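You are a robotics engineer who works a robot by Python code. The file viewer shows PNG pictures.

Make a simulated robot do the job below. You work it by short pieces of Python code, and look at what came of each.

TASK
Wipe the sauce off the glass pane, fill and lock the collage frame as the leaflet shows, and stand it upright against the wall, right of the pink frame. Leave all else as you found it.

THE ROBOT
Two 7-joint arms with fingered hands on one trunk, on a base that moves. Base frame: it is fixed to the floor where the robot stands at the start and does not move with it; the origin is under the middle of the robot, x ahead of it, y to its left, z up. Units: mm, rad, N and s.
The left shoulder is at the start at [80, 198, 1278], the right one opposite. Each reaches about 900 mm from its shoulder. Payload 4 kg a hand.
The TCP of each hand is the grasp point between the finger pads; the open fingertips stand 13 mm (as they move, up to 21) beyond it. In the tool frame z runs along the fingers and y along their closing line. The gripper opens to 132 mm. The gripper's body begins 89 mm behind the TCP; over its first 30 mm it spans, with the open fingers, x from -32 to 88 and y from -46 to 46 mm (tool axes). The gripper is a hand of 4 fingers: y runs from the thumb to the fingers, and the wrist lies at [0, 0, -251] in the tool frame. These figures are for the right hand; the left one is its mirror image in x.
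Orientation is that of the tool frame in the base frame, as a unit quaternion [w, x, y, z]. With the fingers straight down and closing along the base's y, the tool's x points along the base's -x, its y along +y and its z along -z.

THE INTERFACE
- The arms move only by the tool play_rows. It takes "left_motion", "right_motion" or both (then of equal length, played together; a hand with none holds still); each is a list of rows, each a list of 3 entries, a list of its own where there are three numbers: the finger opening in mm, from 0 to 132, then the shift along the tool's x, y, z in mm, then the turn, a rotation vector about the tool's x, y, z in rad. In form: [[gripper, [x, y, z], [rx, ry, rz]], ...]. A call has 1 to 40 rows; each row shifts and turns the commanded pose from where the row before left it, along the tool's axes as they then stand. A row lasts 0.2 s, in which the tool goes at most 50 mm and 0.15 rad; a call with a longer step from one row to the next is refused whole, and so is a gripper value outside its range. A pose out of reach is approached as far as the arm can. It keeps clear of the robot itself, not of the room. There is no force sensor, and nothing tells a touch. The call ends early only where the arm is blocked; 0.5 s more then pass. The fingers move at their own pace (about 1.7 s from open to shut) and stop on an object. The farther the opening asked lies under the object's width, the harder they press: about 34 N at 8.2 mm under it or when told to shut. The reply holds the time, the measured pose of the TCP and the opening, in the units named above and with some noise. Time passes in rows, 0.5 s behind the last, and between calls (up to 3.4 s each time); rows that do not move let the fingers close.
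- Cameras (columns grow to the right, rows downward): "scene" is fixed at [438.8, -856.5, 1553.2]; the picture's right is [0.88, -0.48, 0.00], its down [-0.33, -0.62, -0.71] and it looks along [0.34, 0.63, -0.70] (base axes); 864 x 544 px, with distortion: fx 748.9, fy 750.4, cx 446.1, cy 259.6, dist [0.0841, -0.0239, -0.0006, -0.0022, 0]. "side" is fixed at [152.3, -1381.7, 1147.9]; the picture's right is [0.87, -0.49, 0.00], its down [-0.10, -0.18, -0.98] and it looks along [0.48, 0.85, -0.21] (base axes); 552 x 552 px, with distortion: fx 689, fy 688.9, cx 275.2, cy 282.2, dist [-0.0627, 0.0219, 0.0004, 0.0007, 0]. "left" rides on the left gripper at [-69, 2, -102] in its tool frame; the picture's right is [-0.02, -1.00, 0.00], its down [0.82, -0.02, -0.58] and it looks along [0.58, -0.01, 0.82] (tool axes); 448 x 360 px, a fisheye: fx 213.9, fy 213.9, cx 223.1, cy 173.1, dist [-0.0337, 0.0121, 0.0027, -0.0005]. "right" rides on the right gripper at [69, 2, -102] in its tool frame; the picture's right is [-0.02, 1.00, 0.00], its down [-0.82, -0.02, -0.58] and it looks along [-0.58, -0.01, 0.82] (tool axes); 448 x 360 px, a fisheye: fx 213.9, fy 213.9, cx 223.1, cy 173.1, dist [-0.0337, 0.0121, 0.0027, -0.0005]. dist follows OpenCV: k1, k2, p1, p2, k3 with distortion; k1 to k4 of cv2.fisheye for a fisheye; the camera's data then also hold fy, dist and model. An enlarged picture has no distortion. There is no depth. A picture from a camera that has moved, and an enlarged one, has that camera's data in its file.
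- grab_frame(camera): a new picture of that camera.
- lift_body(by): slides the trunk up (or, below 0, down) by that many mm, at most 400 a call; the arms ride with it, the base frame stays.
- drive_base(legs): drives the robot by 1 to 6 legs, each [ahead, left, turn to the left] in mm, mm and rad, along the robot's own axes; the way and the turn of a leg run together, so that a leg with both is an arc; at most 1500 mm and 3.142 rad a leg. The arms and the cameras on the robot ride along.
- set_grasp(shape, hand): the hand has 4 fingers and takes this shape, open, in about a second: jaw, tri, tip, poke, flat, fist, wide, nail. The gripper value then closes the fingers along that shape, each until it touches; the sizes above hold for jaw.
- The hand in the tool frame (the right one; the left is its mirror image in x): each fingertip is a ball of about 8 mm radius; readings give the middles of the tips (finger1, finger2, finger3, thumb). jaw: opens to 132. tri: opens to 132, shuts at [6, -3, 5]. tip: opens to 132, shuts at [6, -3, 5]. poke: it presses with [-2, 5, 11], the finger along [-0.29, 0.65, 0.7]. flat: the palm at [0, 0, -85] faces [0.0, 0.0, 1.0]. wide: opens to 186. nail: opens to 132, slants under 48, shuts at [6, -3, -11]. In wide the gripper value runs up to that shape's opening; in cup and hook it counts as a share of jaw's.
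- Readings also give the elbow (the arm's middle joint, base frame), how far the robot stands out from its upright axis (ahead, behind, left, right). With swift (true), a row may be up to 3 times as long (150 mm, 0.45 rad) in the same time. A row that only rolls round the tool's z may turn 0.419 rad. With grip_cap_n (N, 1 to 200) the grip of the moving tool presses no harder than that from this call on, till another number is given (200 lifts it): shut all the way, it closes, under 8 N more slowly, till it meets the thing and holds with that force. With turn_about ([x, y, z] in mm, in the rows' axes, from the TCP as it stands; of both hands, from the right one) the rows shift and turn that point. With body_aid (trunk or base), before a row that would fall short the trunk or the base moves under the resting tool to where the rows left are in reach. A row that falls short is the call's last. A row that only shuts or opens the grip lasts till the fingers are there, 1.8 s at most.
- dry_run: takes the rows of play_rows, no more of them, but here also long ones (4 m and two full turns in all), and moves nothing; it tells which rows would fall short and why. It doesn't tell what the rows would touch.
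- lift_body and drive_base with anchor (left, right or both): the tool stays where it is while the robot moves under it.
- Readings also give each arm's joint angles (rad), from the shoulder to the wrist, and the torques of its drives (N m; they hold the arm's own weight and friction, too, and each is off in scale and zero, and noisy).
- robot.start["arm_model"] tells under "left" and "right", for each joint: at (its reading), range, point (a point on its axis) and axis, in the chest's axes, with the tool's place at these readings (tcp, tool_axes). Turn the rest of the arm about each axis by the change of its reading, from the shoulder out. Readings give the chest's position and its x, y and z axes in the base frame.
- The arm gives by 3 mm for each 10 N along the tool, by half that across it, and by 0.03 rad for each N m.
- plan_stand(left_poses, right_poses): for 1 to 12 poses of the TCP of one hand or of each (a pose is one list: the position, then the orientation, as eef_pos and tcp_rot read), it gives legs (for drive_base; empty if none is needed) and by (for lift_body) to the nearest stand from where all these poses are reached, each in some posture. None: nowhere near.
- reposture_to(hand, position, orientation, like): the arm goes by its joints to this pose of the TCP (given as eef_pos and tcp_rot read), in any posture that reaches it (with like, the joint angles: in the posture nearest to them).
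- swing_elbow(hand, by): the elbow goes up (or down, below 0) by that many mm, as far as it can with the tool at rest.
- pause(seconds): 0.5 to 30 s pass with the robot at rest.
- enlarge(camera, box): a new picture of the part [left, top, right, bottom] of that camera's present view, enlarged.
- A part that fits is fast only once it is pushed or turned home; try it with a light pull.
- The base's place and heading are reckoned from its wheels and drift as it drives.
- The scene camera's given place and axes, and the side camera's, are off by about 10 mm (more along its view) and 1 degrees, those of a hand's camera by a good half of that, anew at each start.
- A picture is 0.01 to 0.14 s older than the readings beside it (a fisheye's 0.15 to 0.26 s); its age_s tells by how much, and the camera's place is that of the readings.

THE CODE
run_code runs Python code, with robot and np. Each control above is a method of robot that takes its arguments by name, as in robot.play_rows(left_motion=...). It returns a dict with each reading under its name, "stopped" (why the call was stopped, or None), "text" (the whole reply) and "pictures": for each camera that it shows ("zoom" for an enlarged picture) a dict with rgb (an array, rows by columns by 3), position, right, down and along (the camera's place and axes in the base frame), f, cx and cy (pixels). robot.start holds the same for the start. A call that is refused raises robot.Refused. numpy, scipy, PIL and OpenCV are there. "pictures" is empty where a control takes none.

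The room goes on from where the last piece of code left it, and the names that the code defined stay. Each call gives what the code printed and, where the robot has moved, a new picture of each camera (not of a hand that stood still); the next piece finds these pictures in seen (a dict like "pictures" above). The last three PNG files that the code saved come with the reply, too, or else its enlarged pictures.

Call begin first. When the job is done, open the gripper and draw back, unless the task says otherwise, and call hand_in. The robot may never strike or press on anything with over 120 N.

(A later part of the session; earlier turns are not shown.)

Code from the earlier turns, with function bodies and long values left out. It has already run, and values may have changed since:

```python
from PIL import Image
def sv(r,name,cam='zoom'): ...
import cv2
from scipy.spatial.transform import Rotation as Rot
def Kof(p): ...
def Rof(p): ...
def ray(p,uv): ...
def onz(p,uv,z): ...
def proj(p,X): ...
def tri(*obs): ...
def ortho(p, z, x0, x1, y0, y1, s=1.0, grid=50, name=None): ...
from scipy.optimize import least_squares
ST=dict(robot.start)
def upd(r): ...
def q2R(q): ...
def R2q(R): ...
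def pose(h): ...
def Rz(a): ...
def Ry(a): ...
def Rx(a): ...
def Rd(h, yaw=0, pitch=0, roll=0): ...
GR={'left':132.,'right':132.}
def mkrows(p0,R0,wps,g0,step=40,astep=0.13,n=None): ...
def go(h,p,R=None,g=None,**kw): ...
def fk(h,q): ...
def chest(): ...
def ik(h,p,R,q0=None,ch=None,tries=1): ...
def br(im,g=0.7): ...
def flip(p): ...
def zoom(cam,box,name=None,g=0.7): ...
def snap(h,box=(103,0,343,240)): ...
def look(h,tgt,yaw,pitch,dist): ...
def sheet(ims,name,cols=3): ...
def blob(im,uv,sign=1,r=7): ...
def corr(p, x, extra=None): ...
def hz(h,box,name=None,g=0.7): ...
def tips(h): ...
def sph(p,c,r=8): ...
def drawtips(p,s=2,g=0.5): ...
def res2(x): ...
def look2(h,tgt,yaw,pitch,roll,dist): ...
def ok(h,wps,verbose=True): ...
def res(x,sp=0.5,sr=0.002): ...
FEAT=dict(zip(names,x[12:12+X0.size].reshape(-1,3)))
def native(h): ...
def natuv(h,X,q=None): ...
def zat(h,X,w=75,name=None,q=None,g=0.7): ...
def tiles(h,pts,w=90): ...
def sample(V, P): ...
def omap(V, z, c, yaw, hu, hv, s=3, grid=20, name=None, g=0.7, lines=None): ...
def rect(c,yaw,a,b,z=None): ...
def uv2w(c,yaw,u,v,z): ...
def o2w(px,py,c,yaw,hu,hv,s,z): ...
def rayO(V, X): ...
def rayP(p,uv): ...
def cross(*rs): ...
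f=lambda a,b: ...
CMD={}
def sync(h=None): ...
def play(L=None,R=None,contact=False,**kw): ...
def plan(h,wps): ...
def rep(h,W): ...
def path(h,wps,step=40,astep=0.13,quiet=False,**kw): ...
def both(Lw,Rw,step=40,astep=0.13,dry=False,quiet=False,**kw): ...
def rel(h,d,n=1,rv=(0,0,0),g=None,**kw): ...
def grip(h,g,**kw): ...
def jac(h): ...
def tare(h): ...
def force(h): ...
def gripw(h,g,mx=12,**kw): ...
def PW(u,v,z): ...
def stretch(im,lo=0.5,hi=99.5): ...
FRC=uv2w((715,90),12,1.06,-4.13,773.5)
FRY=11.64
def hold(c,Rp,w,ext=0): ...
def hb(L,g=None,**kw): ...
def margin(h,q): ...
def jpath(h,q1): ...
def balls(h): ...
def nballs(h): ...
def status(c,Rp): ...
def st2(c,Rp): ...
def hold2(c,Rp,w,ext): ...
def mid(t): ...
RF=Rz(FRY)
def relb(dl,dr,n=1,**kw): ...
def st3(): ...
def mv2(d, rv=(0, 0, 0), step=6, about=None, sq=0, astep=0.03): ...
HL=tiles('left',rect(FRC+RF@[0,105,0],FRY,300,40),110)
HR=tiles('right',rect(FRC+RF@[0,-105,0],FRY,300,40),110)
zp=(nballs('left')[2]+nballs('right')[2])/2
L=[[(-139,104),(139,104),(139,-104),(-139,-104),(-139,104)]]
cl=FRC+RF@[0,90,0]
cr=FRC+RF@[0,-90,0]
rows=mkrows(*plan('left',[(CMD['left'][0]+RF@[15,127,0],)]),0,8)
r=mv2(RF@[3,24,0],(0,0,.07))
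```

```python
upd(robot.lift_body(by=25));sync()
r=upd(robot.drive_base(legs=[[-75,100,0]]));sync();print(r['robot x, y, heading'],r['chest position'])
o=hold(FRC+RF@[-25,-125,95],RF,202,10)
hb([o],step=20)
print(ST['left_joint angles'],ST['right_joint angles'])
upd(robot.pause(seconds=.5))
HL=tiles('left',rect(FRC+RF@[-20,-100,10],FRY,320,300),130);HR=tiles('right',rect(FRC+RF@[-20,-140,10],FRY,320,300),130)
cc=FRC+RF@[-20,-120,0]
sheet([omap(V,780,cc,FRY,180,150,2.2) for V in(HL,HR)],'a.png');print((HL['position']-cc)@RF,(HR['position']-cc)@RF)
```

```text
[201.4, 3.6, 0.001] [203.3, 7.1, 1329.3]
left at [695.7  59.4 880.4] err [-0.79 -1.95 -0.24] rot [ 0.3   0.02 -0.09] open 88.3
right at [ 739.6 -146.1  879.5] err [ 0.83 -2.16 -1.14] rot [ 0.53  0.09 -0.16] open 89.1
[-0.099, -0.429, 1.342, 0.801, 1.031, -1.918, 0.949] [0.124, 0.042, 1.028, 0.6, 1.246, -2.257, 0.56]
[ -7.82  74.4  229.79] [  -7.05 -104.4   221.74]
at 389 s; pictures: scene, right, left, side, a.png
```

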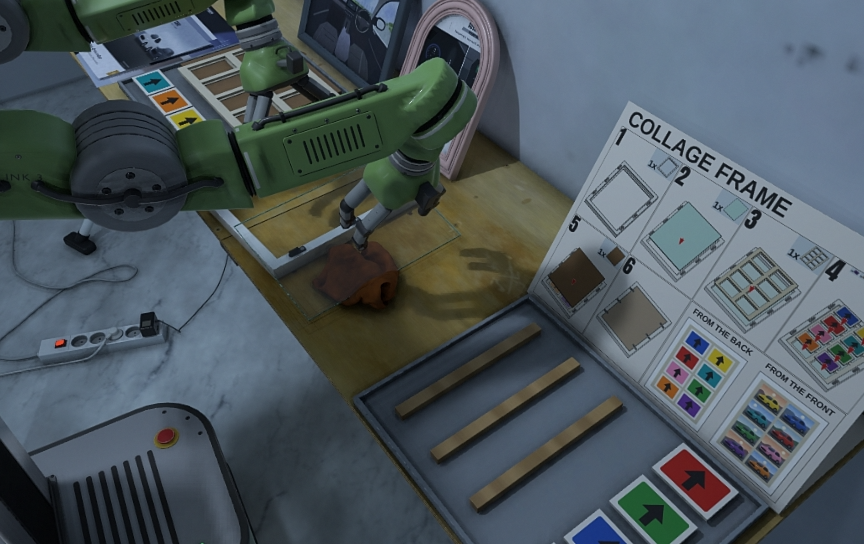

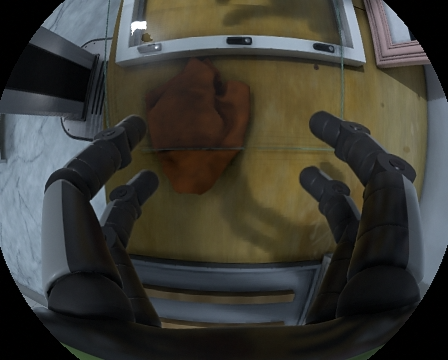

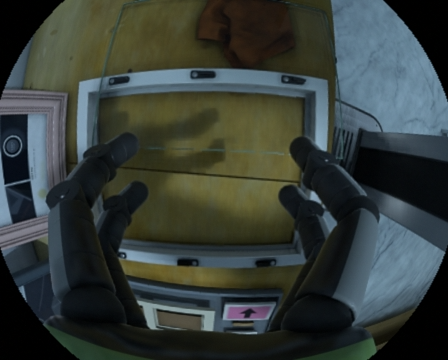

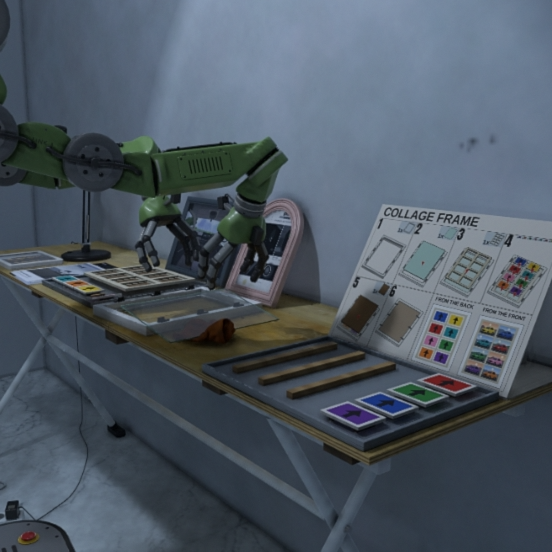

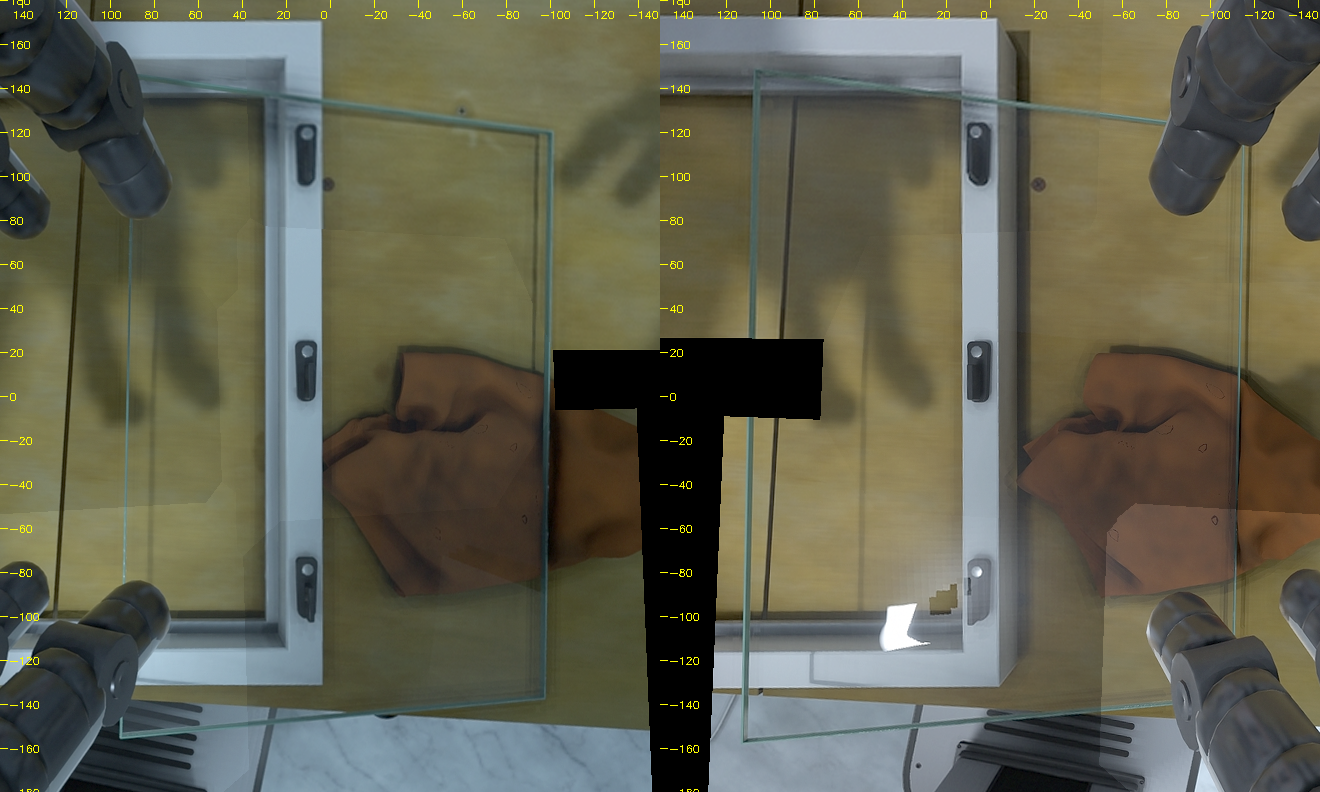

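```python
def rv_(V,px,py): return rayO(V,o2w(px,py,cc,FRY,180,150,2.2,780))
for n,a,b in(('rf',(305,132),(977-660,132)),('rm',(306,352),(976-660,352)),('rn',(307,570),(976-660,571)),('FRo',(322,22),(998-660,18)),('NRo',(322,685),(1000-660,686)),('paneNL',(120,738),(743-660,741))):
    X,e=cross(rv_(HL,*a),rv_(HR,*b));print(n,(X-FRC)@RF,e)
print({k:(FEAT[k]-FRC)@RF for k in'nmf'})
def fitp(x):
    R=RF@Rot.from_rotvec(x[3:6]).as_matrix();c=FRC+RF@x[:3];C={k:c+R@[a*135.5,b*101,0] for k,a,b in(('FL',1,1),('FR',1,-1),('NL',-1,1),('NR',-1,-1))};o=[]
    for k,V,px in(('FR',HL,(553,131)),('NR',HL,(545,698)),('NL',HL,(120,738)),('FL',HR,(95,70)),('NL',HR,(83,741))):
        p,d=rv_(V,*px);o+=list(np.cross(d,C[k]-p))
    for k1,k2,V,px in(('FR','NR',HR,(584,170)),('FR','NR',HR,(575,600)),('FL','NL',HL,(130,250)),('FL','NL',HL,(124,560))):
        p,d=rv_(V,*px);n=np.cross(d,C[k1]-C[k2]);o.append(n@(C[k1]-p)/np.linalg.norm(n))
    return o
o=least_squares(fitp,[-20,-120,10,0.15,0,0]);print(o.x[:3],np.degrees(o.x[3:]),o.fun)
PR=RF@Rot.from_rotvec(o.x[3:]).as_matrix();PC2=FRC+RF@o.x[:3]
for s in(1,-1): print([PC2+PR@[a,s*101,0] for a in(-52,52)])
```

```text
rf [ 103.76 -110.82   -0.37] [0.1, 0.1]
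rm [   0.48 -110.94    0.81] [0.0, 0.0]
rn [-101.23 -111.27    1.38] [0.3, 0.3]
FRo [ 158.22 -119.74   -2.79] [0.8, 0.8]
NRo [-157.77 -119.98   -3.98] [0.3, 0.3]
paneNL [-163.96  -26.47   24.75] [0.3, 0.3]
{'n': array([-100.62, -112.7 ,    4.94]), 'm': array([  -0.41, -112.43,    4.47]), 'f': array([ 100.65, -112.43,    3.49])}
[ -26.7  -131.22   11.52] [ 9.78  0.03 -1.18] [-1.56  0.17 -1.23 -0.61 -0.22  0.44 -1.57 -0.9   1.09  0.06  0.9   1.02  1.18 -0.57 -1.53 -3.2  -3.07  2.07  1.92]
[array([648.04,  40.7 , 802.31]), array([750.3 ,  59.61, 802.07])]
[array([ 684.14, -155.06,  767.98]), array([ 786.41, -136.15,  767.74])]
at 389 s; pictures: none, as the robot has not moved
```

```python
UO={'left':-8,'right':-26};OP={'left':88.,'right':120.}
def hold3(c,Rp,w,ext,dz=(0,0)):
    o=hold(c,Rp,w,ext);return {h:(o[h][0]+Rp@[UO[h],0,z],o[h][1]) for h,z in zip(('left','right'),dz)}
def hb3(L,**kw): return both([(o['left'][0],o['left'][1],OP['left']) for o in L],[(o['right'][0],o['right'][1],OP['right']) for o in L],**kw)
VW=[]
for ext,up in((45,45),(-15,30)):
    hb3([hold3(PC2+PR@[0,0,up],PR,202,ext)],step=15);upd(robot.pause(seconds=.6))
    VW.append({h:tiles(h,[PC2+PR@[a,s*101,0] for a in(-35,40)],100) for h,s in(('left',1),('right',-1))})
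def pmap(V,c,R,hu,hv,s=6,g=.6):
    H=int(2*hu*s);W=int(2*hv*s);U,Vv=np.meshgrid(hu-(np.arange(H)+.5)/s,hv-(np.arange(W)+.5)/s,indexing='ij')
    im=br(sample(V,U[...,None]*R[:,0]+Vv[...,None]*R[:,1]+c),g).copy()
    for v in np.arange(-(hv//5)*5,hv,5):
        xx=int((hv-v)*s);cv2.line(im,(xx,0),(xx,8),(255,255,0),1)
        if v%10==0: cv2.putText(im,str(int(v)),(xx-8,20),0,0.35,(255,255,0),1)
    im[::6,W//2]=(255,0,0);return im
sheet([pmap(VW[i][h],PC2+PR@[10,s*101,0],PR,35,20,8) for h,s in(('left',1),('right',-1)) for i in(0,1)],'a.png',4)
for h,s in(('left',1),('right',-1)): print([(VW[i][h]['position']-PC2-PR@[10,s*101,0])@PR for i in(0,1)])
print(ST['left_joint angles'],ST['right_joint angles'])
```

```text
left at [686.6  76.2 865.3] err [ 0.34 -0.58  0.19] rot [ 0.13  0.03 -0.18] open 88.3
right at [ 718.1 -198.6  818.7] err [-0.43 -1.14  1.06] rot [-0.14  0.02  0.13] open 120.7
left at [696.5  19.4 840.2] err [ 0.01 -1.73  0.07] rot [ 0.06 -0.06 -0.17] open 88.3
right at [ 707.5 -138.2  812. ] err [ 0.19 -1.39 -1.05] rot [-0.14 -0.03  0.28] open 120.7
[array([-21.49,  13.25, 182.46]), array([-21.47, -45.04, 166.33])]
[array([-38.59, -31.9 , 173.6 ]), array([-38.03,  26.99, 157.12])]
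[-0.281, -0.283, 1.227, 0.695, 0.819, -1.841, 1.044] [0.187, 0.024, 0.867, 0.585, 1.278, -2.101, 0.354]
at 394 s; pictures: scene, right, left, side, a.png
```

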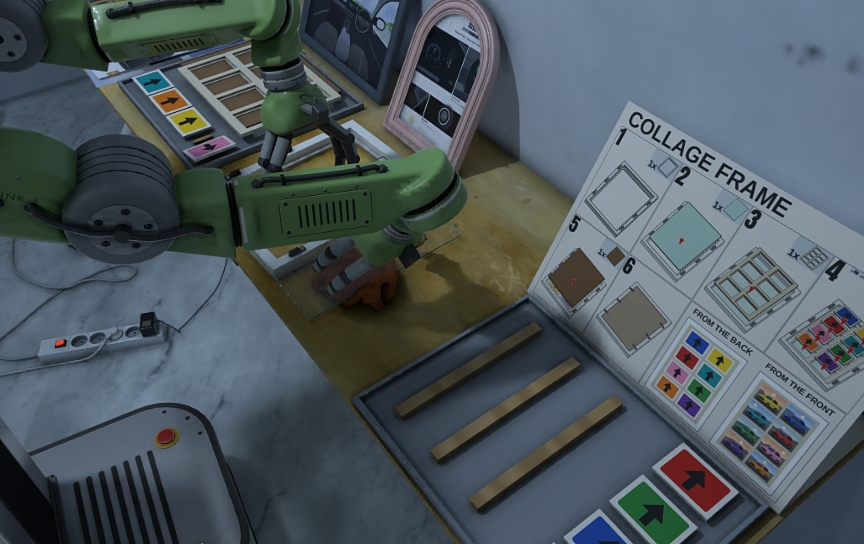

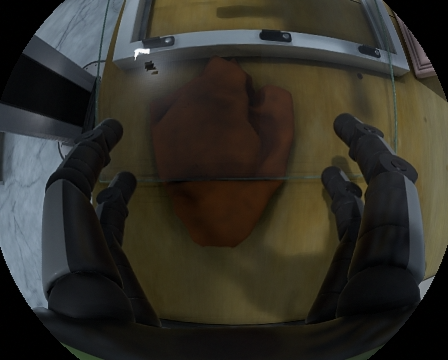

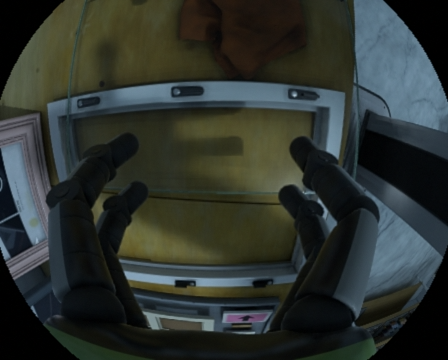

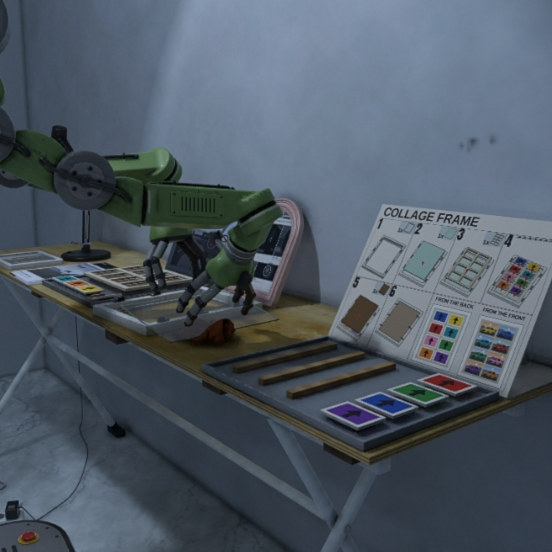

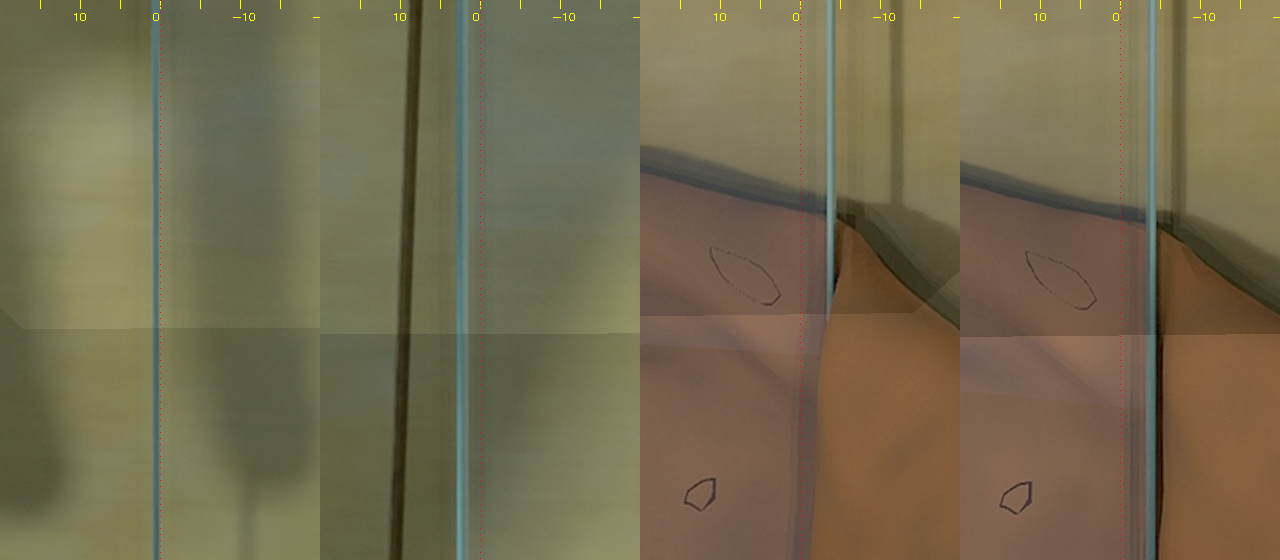

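```python
hb3([hold3(PC2+PR@[0,0,14],PR,205,6,(4,0))],step=6);upd(robot.pause(seconds=.6))
V3={h:tiles(h,[PC2+PR@[a,s*b,0] for a in(-145,145) for b in (70,105)],120) for h,s in(('left',1),('right',-1))}
sheet([pmap(V3[h],PC2+PR@[0,s*81,0],PR,150,40,3.5) for h,s in(('left',1),('right',-1))],'a.png',4)
for h,s in(('left',1),('right',-1)): print((V3[h]['position']-PC2-PR@[0,s*81,0])@PR)
zoom('side',(120,270,290,350),'b.png',.6);
```

```text
left at [691.7  45.8 832. ] err [-0.37  0.86 -0.13] rot [ 0.06 -0.06 -0.17] open 88.3
right at [ 711.8 -157.1  794.6] err [ 1.   -1.15  1.14] rot [-0.09  0.07 -0.29] open 120.7
[-11.18  -2.05 155.17]
[-27.79 -13.75 141.74]
at 396 s; pictures: scene, right, left, side, a.png, b.png
```

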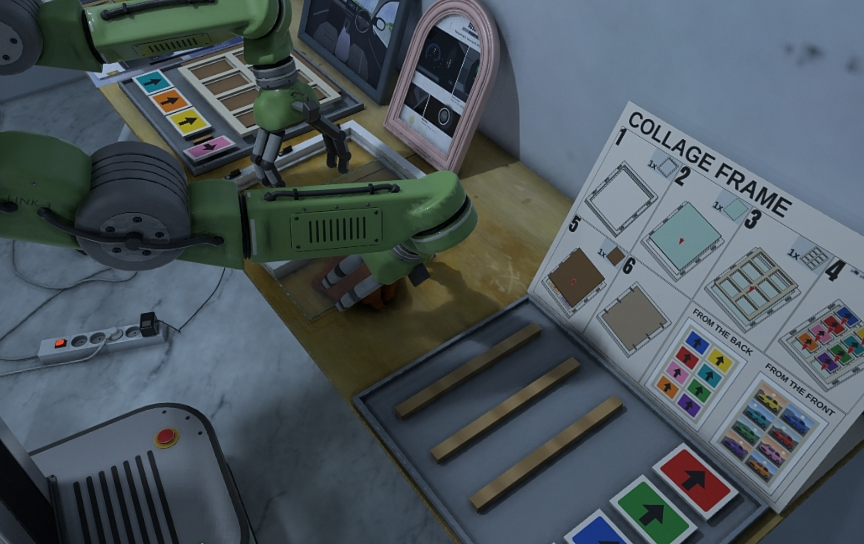

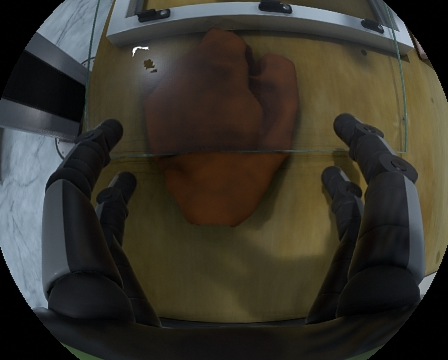

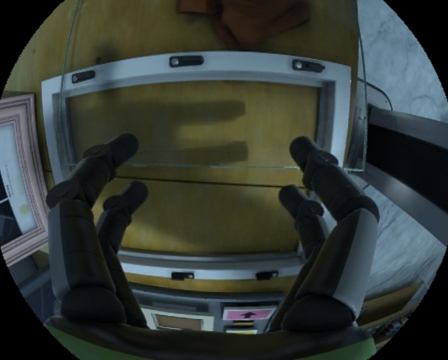

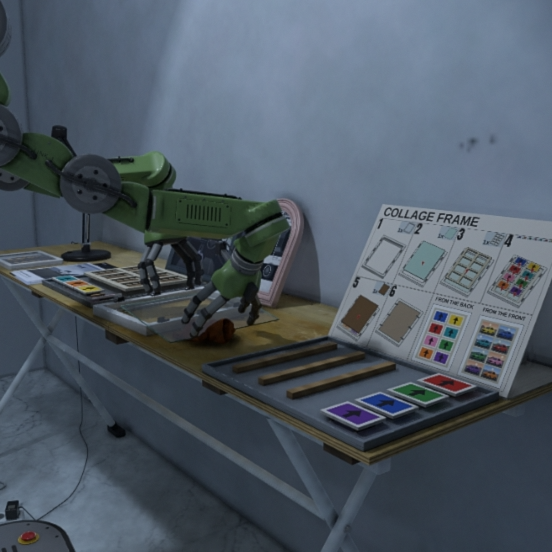

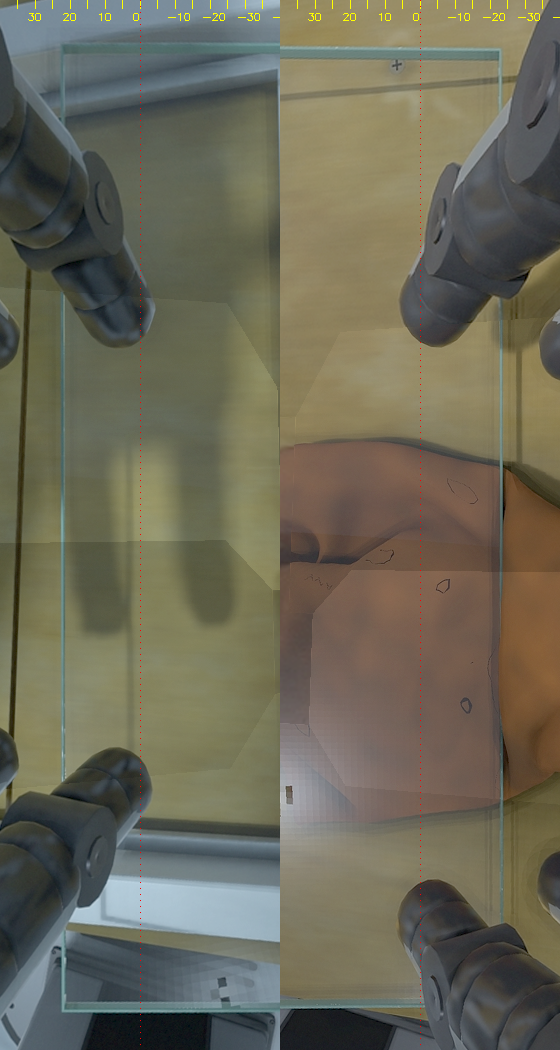

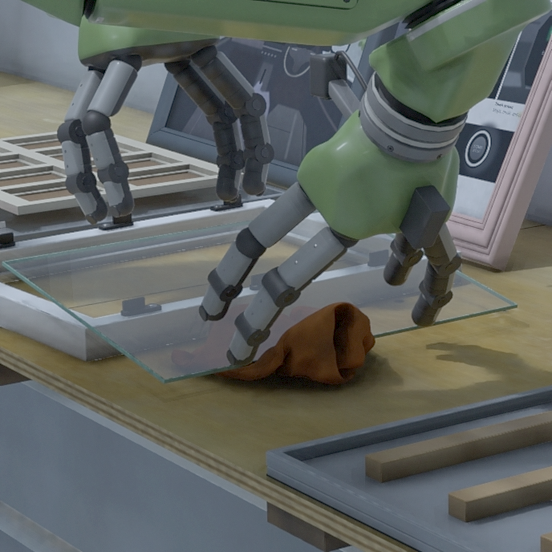

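```python
TG=FRC+RF@[9,0,0]
hb3([hold3(PC2+[0,0,45],RF,204,0)],step=8,astep=.03)
r=hb3([hold3(TG+[0,0,56],RF,204,0)],step=8);print(ST['left_joint angles'],ST['right_joint angles'],ST['chest position'],[l for l in r['text'].split('\n') if 'allow' in l])
o=hold3(TG+[0,0,8],RF,204,0)
for h in o: print(ik(h,*o[h]))
upd(robot.pause(seconds=.6))
HL=tiles('left',rect(FRC+RF@[0,105,0],FRY,330,40),120);HR=tiles('right',rect(FRC+RF@[0,-105,0],FRY,330,40),120)
sheet([pmap(V,FRC+RF@[0,s*90,0],RF,170,45,3) for V,s in((HL,1),(HR,-1))],'a.png')
for V,s in((HL,1),(HR,-1)): print((V['position']-FRC-RF@[0,s*90,0])@RF)
```

```text
left at [690.8  44.8 843.3] err [0.74 0.31 1.14] rot [ 0.27  0.19 -0.03] open 88.3
right at [ 711.9 -147.2  841.9] err [ 0.81 -0.4  -0.26] rot [0.21 0.   0.08] open 120.7
left at [698.5 180.7 841.4] err [-0.05  0.49 -0.24] rot [ 0.27  0.19 -0.03] open 88.3
right at [721.  -11.6 842.4] err [ 1.43 -0.52  0.76] rot [0.21 0.   0.08] open 120.7
[0.202, -0.36, 1.262, 0.721, 1.082, -1.977, 0.67] [-0.166, -0.012, 0.99, 0.646, 1.101, -1.995, 0.642] [206.9, 3.3, 1323.3] ["left joints allow a turn about the tool's z of: [3.84, -2.443]", "right joints allow a turn about the tool's z of: [2.443, -3.84]"]
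(0.0001583168754143545, array([ 0.21, -0.3 ,  1.12,  0.69,  1.02, -1.84,  0.55]))
(0.0001841214511292188, array([-0.17,  0.04,  0.84,  0.62,  1.02, -1.85,  0.53]))
[ -3.09 -19.51 191.19]
[-18.26   1.6  183.95]
at 404 s; pictures: scene, right, left, side, a.png
```

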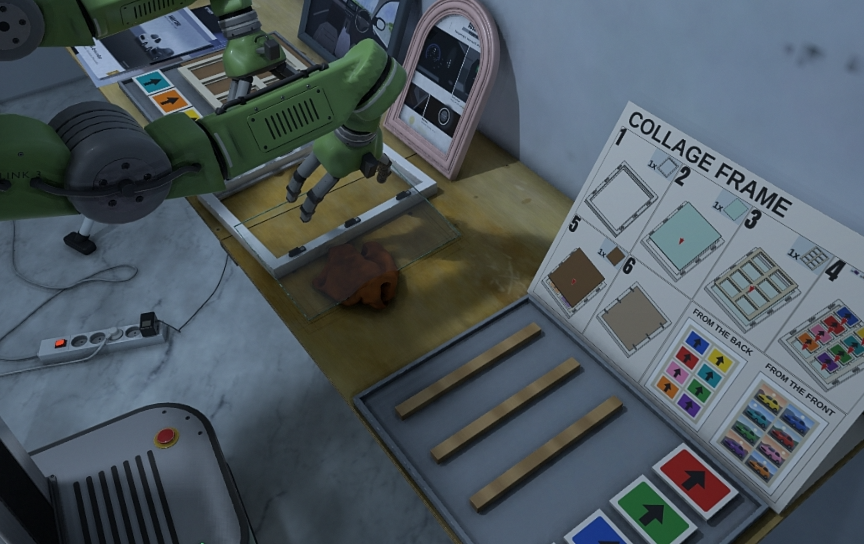

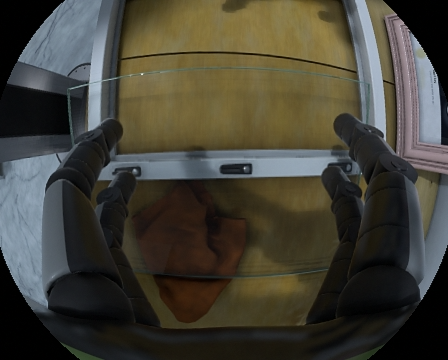

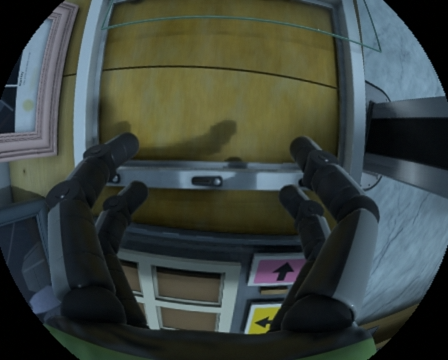

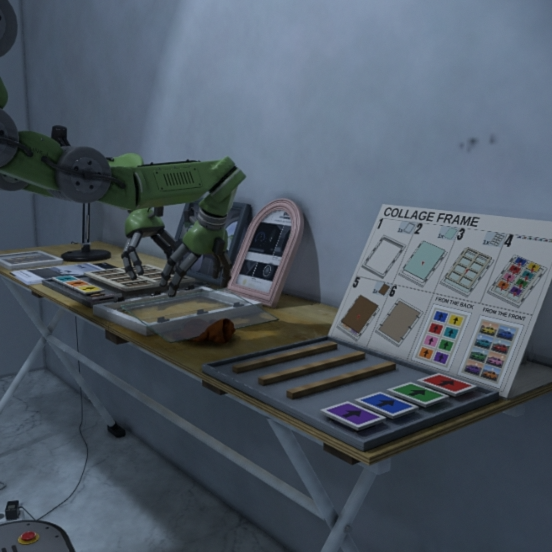

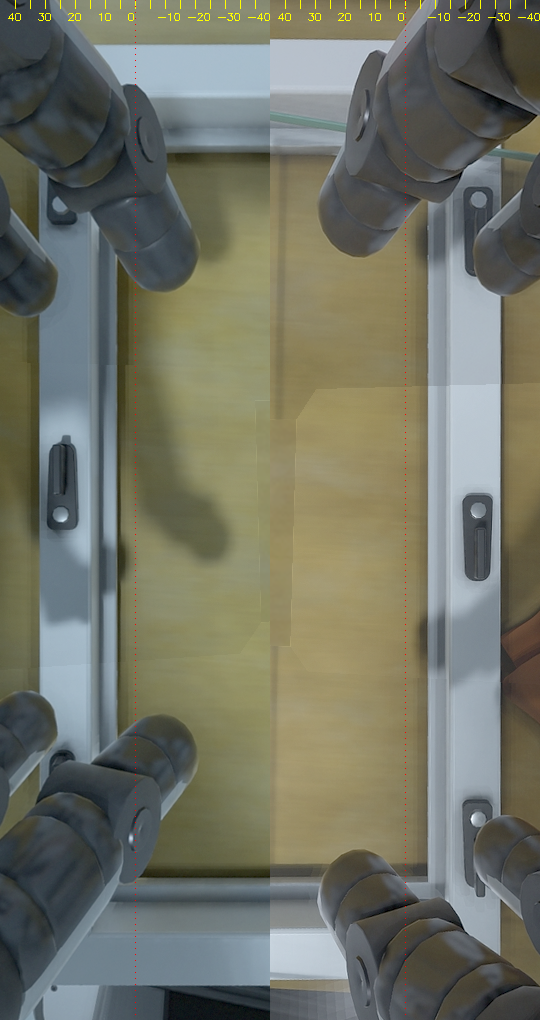

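```python
G=PC2+PR@[0,-0.85,0];DZ3=(1.6,-0.4)
hb3([hold3(PC2+[0,0,50],RF,204,5),hold3(G+PR@[0,0,16],PR,204,5,DZ3)],step=15,astep=.05,quiet=True)
hb3([hold3(G,PR,204,5,DZ3)],step=4);tare('left');tare('right')
hb3([hold3(G,PR,204,1.5,DZ3)],step=2,quiet=True,contact=True);print(st2(G,PR))
hb3([hold3(G,PR,204,-4,DZ3)],step=1.5,quiet=True,contact=True);print(st2(G,PR))
hb3([hold3(G,PR,204,-7.5,DZ3)],step=1.5,quiet=True,contact=True);print(st2(G,PR),st3())
ims=[]
for h in('left','right'):
    q=native(h)
    for b in balls(h): ims.append(br(zat(h,b,50,q=q)['rgb'],.5))
sheet(ims,'a.png',2)
zoom('side',(120,270,290,350),'b.png',.6);
```

```text
left at [692.3  44.6 815.5] err [ 0.35 -0.79 -0.07] rot [-0.03 -0.1   0.25] open 88.3
right at [ 710.2 -152.1  778.5] err [-0.01  0.82 -0.88] rot [-0.06 -0.   -0.05] open 120.7
 l [ -8.8 111.7   1.5] F [-0.2  0.4  0.8] r [ -24.9 -111.4   -0.3] F [ 0.9 -0.9 -0.3]
 l [ -7.4 108.2   0.1] F [-0.1  8.3 -0.2] r [ -25.7 -108.3   -0.4] F [-0.4 -7.3  0.9]
 l [ -7.6 107.6  -1.2] F [ 0.5 16.9 -1.7] r [ -26.1 -108.2   -0. ] F [ -0.8 -16.4   2.5] c [ -43.6 -131.9   10.7] sep 216.6 yaw 5.47 dz 35.5 tl [4.03, 3.22] tr [3.2, 0.91]
at 412 s; pictures: scene, right, left, side, a.png, b.png
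```

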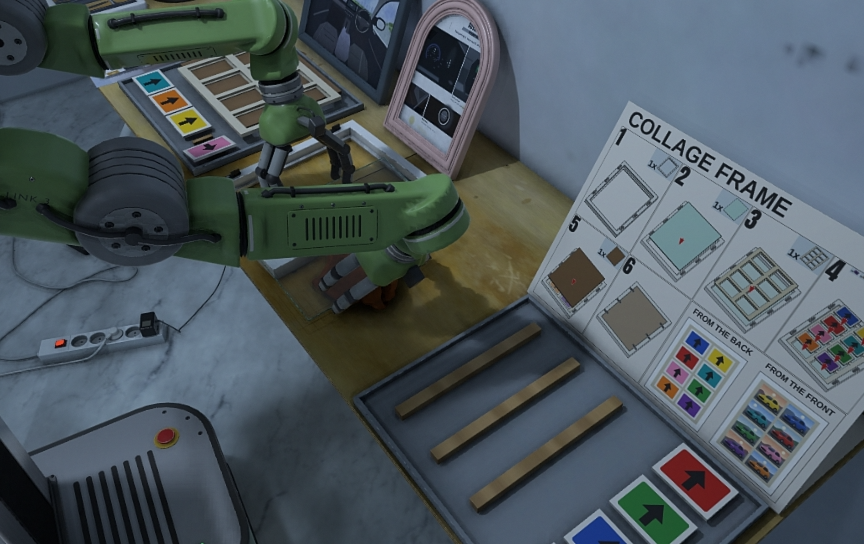

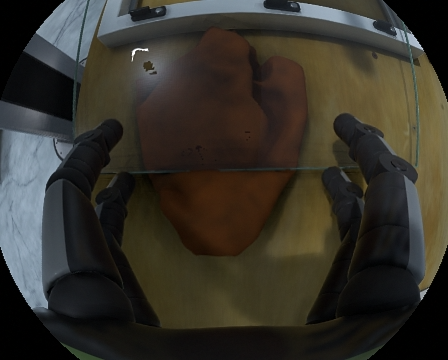

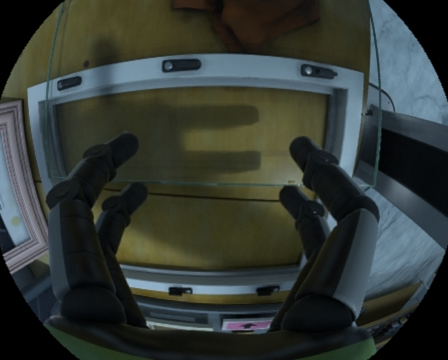

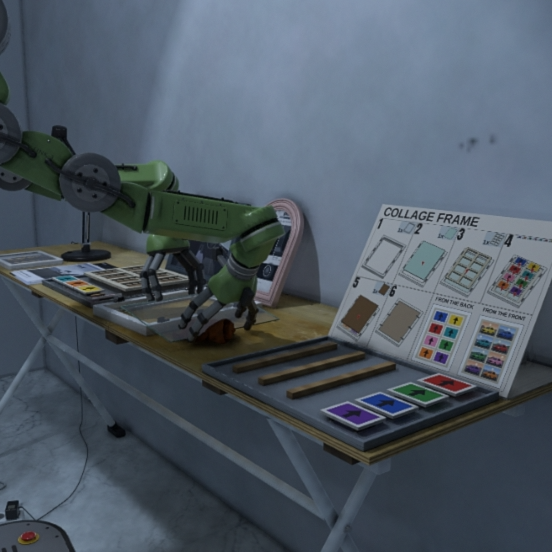

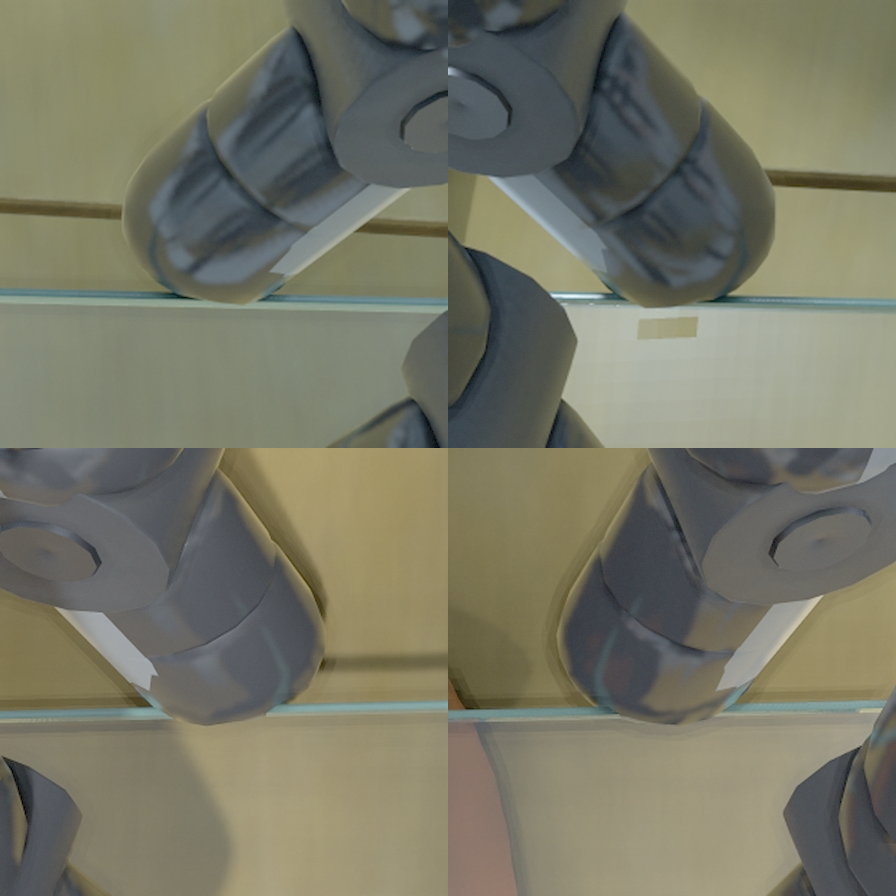

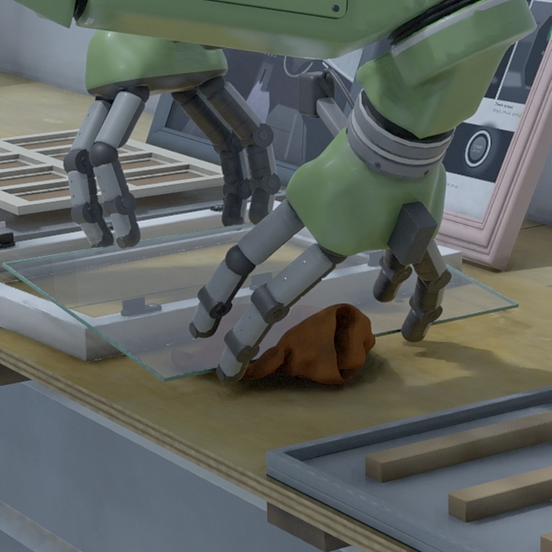

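```python
PS=dict(c=G.copy(),R=PR.copy(),w=204,ext=-7.5,dz=DZ3)
def carry(c,R=None,step=6,astep=0.025,ext=None):
    c=np.array(c,float);R=PS['R'] if R is None else R;ext=PS['ext'] if ext is None else ext
    rv=Rot.from_matrix(R@PS['R'].T).as_rotvec();n=max(1,int(np.ceil(np.linalg.norm(c-PS['c'])/step)),int(np.ceil(np.linalg.norm(rv)/astep)),int(np.ceil(abs(ext-PS['ext'])/1.5)))
    L=[hold3(PS['c']+(c-PS['c'])*i/n,Rot.from_rotvec(rv*i/n).as_matrix()@PS['R'],PS['w'],PS['ext']+(ext-PS['ext'])*i/n,PS['dz']) for i in range(1,n+1)]
    r=hb3(L,step=45,astep=.14,contact=True,quiet=True);PS.update(c=c,R=R,ext=ext);print(st2(c,R),ST['left_joint angles'][1],ST['right_joint angles'][1]);return r
carry(G+[0,0,8],step=2)
r=carry(np.array([G[0],G[1],812]),RF,step=3)
zoom('side',(120,260,290,340),'b.png',.6)
zoom('scene',(250,180,490,340),'c.png',.6);
```

```text
l [ -7.  107.1  -0.7] F [ 1.6 19.3 -2.4] r [ -27.2 -107.9   -0.9] F [ -0.4 -18.3   0.5] -0.3 0.063
 l [ -8.4 107.6  -0.6] F [ 1.4 18.5 -1.5] r [ -25.6 -108.1   -1.3] F [  0.9 -16.1  -0.8] -0.398 -0.072
at 415 s; pictures: scene, right, left, side, b.png, c.png
```

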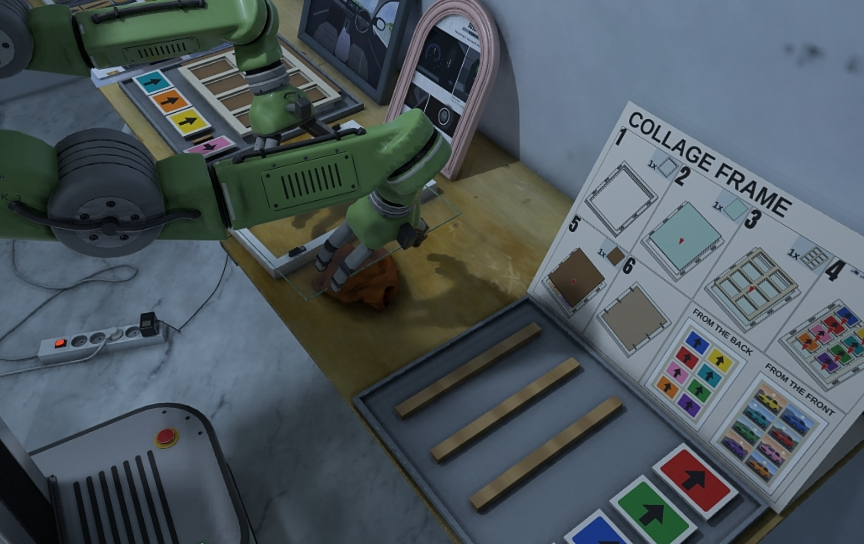

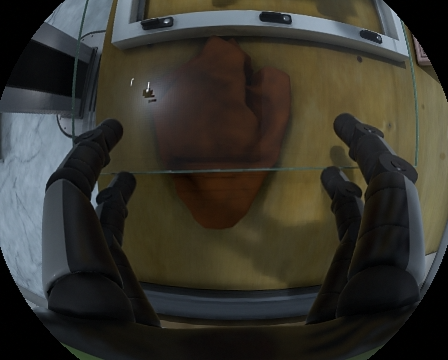

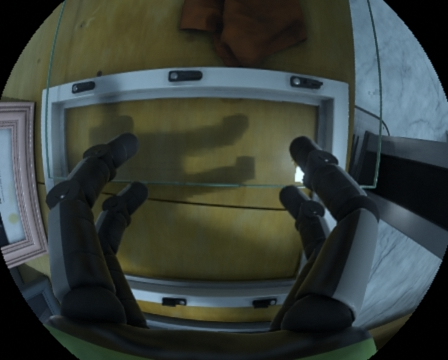

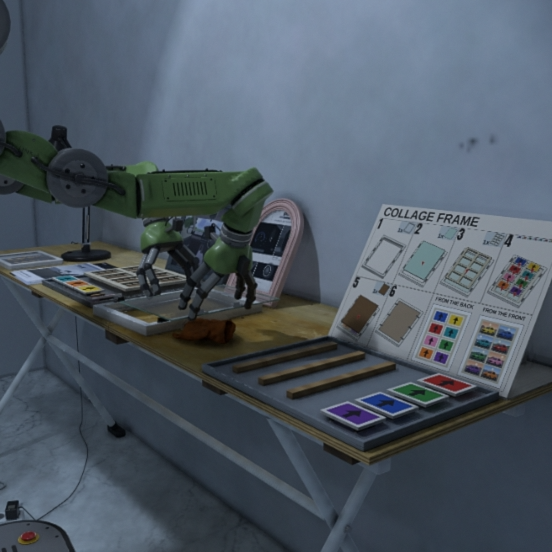

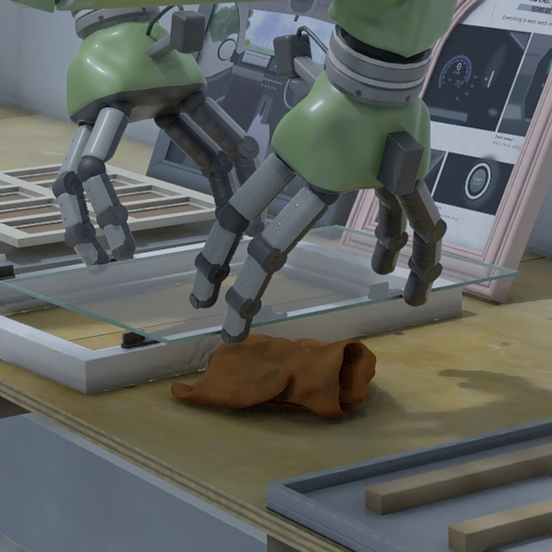

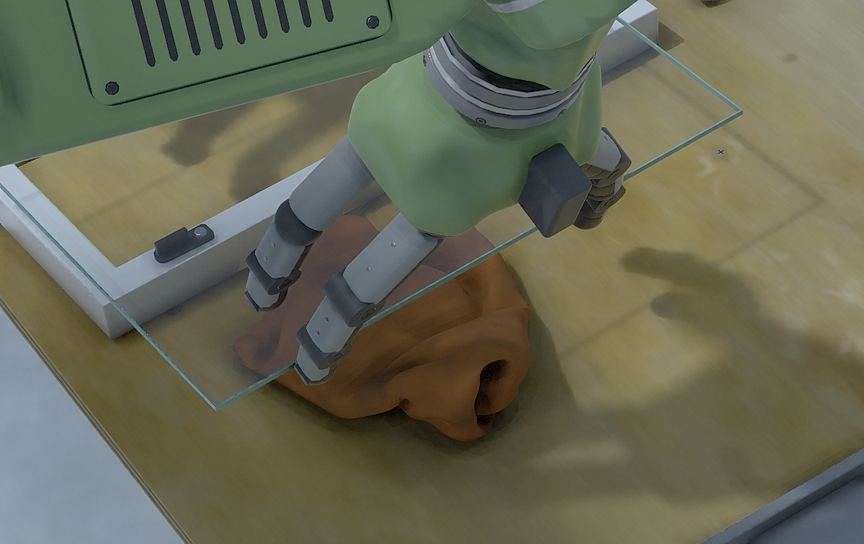

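```python
r=carry(FRC+RF@[-10,-50,38.5],step=7)
a=zat('right',FRC+RF@[-45,-112,30],170,g=.8);Image.fromarray(cv2.resize(stretch(a['rgb']),None,fx=1.6,fy=1.6)).save('b.png')
if not r['stopped']: r=carry(FRC+RF@[9,0,38.5],step=7)
if not r['stopped']: r=carry(FRC+RF@[9,0,20],step=4)
def edges(zp,name='a.png',hv=22,s=3.4):
    global HL,HR
    HL=tiles('left',rect(FRC+RF@[0,105,5],FRY,320,30),120);HR=tiles('right',rect(FRC+RF@[0,-105,5],FRY,320,30),120)
    sheet([pmap(V,FRC+RF@[0,sg*105,dz],RF,165,hv,s) for V,sg in((HL,1),(HR,-1)) for dz in(0,zp)],name,4)
edges(20.5)
```

```text
l [ -8.  108.1   0. ] F [ 3.  18.3 -2.3] r [ -26.3 -108.8   -1.3] F [ -0.1 -15.5  -1.6] -0.424 -0.084
 l [ -8.5 108.   -1.1] F [ 2.2 17.7 -2.1] r [ -24.3 -107.    -2.4] F [  0.1 -13.6  -4. ] -0.346 0.002
 l [ -7.6 107.6  -0.1] F [ 1.2 18.  -1.7] r [ -25.8 -108.3   -2. ] F [  0.3 -14.4  -3.2] -0.323 0.023
at 421 s; pictures: scene, right, left, side, b.png, a.png
```

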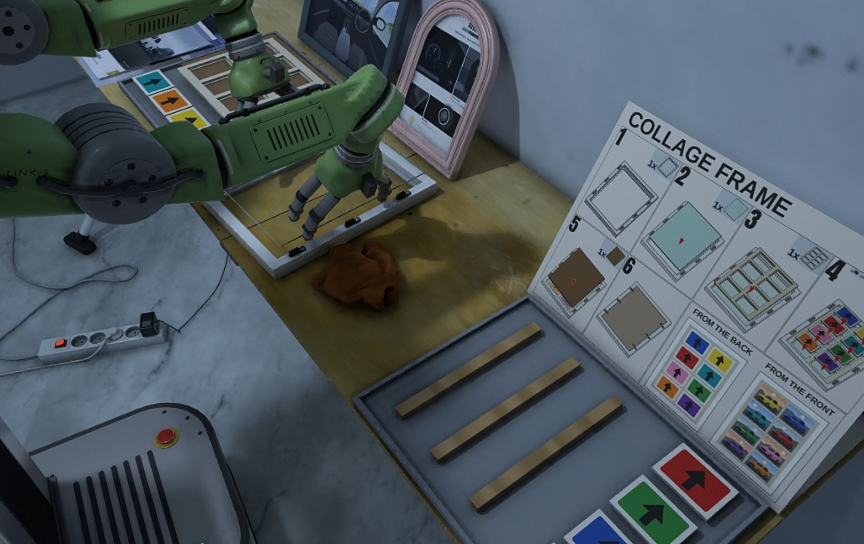

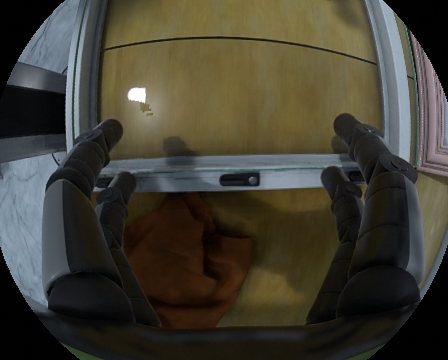

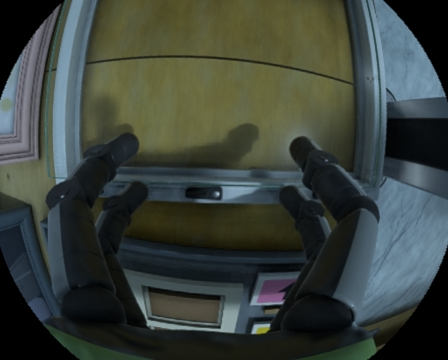

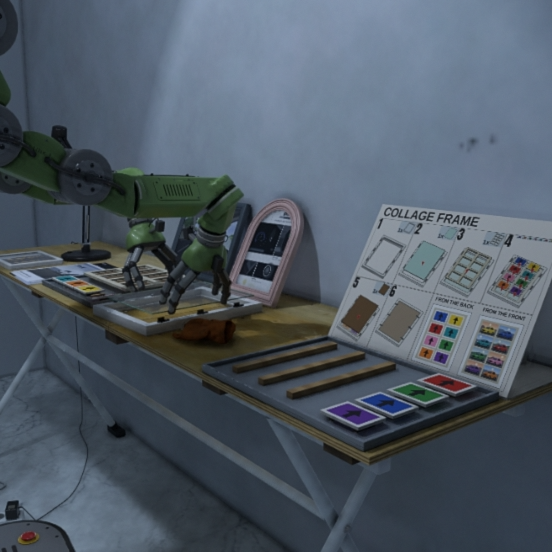

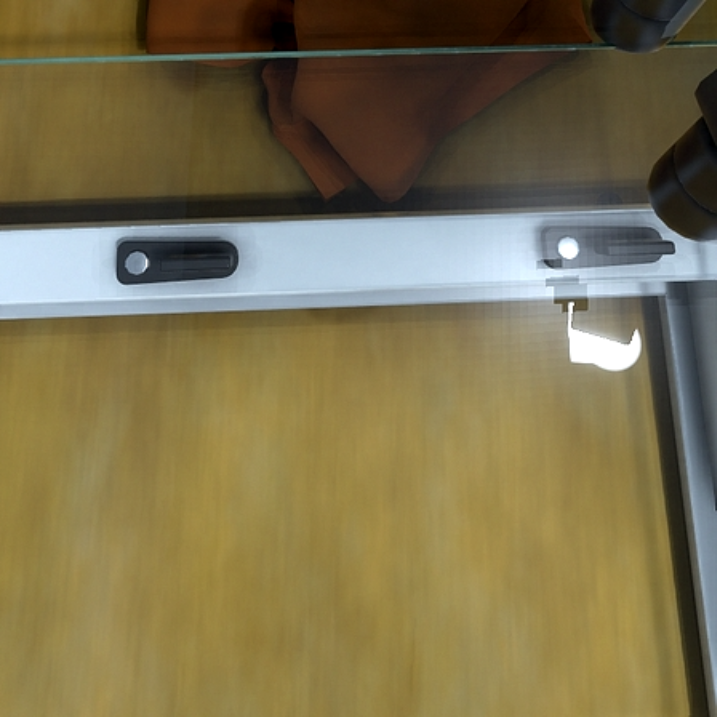

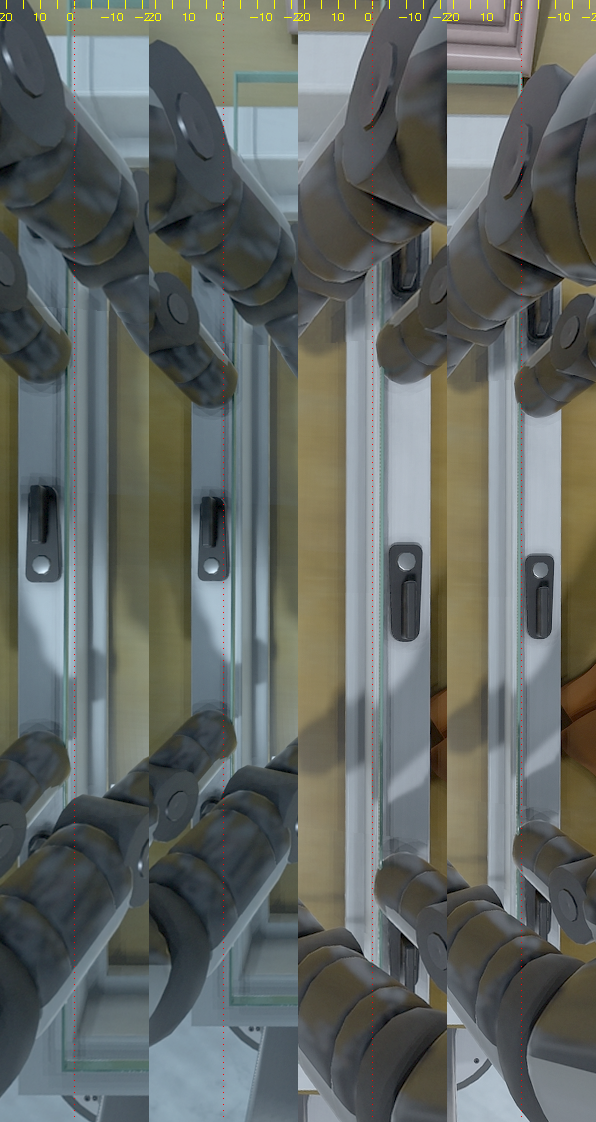

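```python
PS['dz']=(0.4,0.0);RT=Rz(FRY+0.25)
r=carry(FRC+RF@[9,1.4,14],RT,step=3);tare('left');tare('right')
r=carry(FRC+RF@[9,1.4,10.8],RT,step=2)
print(nballs('left'),nballs('right'))
edges(10.3,s=4)
zoom('side',(110,275,270,345),'b.png',.6);
```

```text
l [ -8.2 107.   -1.4] F [ 1.2 17.2 -0.3] r [ -24.9 -108.7   -1.9] F [ -0.4 -12.9  -3.2] -0.312 0.038
 l [ -6.2 107.5  -0.5] F [-1.2 -0.1  1.4] r [ -26.4 -107.8   -1.7] F [ 0.5 -0.8  0.9] -0.307 0.042
[697.24 193.31 783.8 ] [721.77 -21.55 782.63]
at 423 s; pictures: scene, right, left, side, a.png, b.png
```

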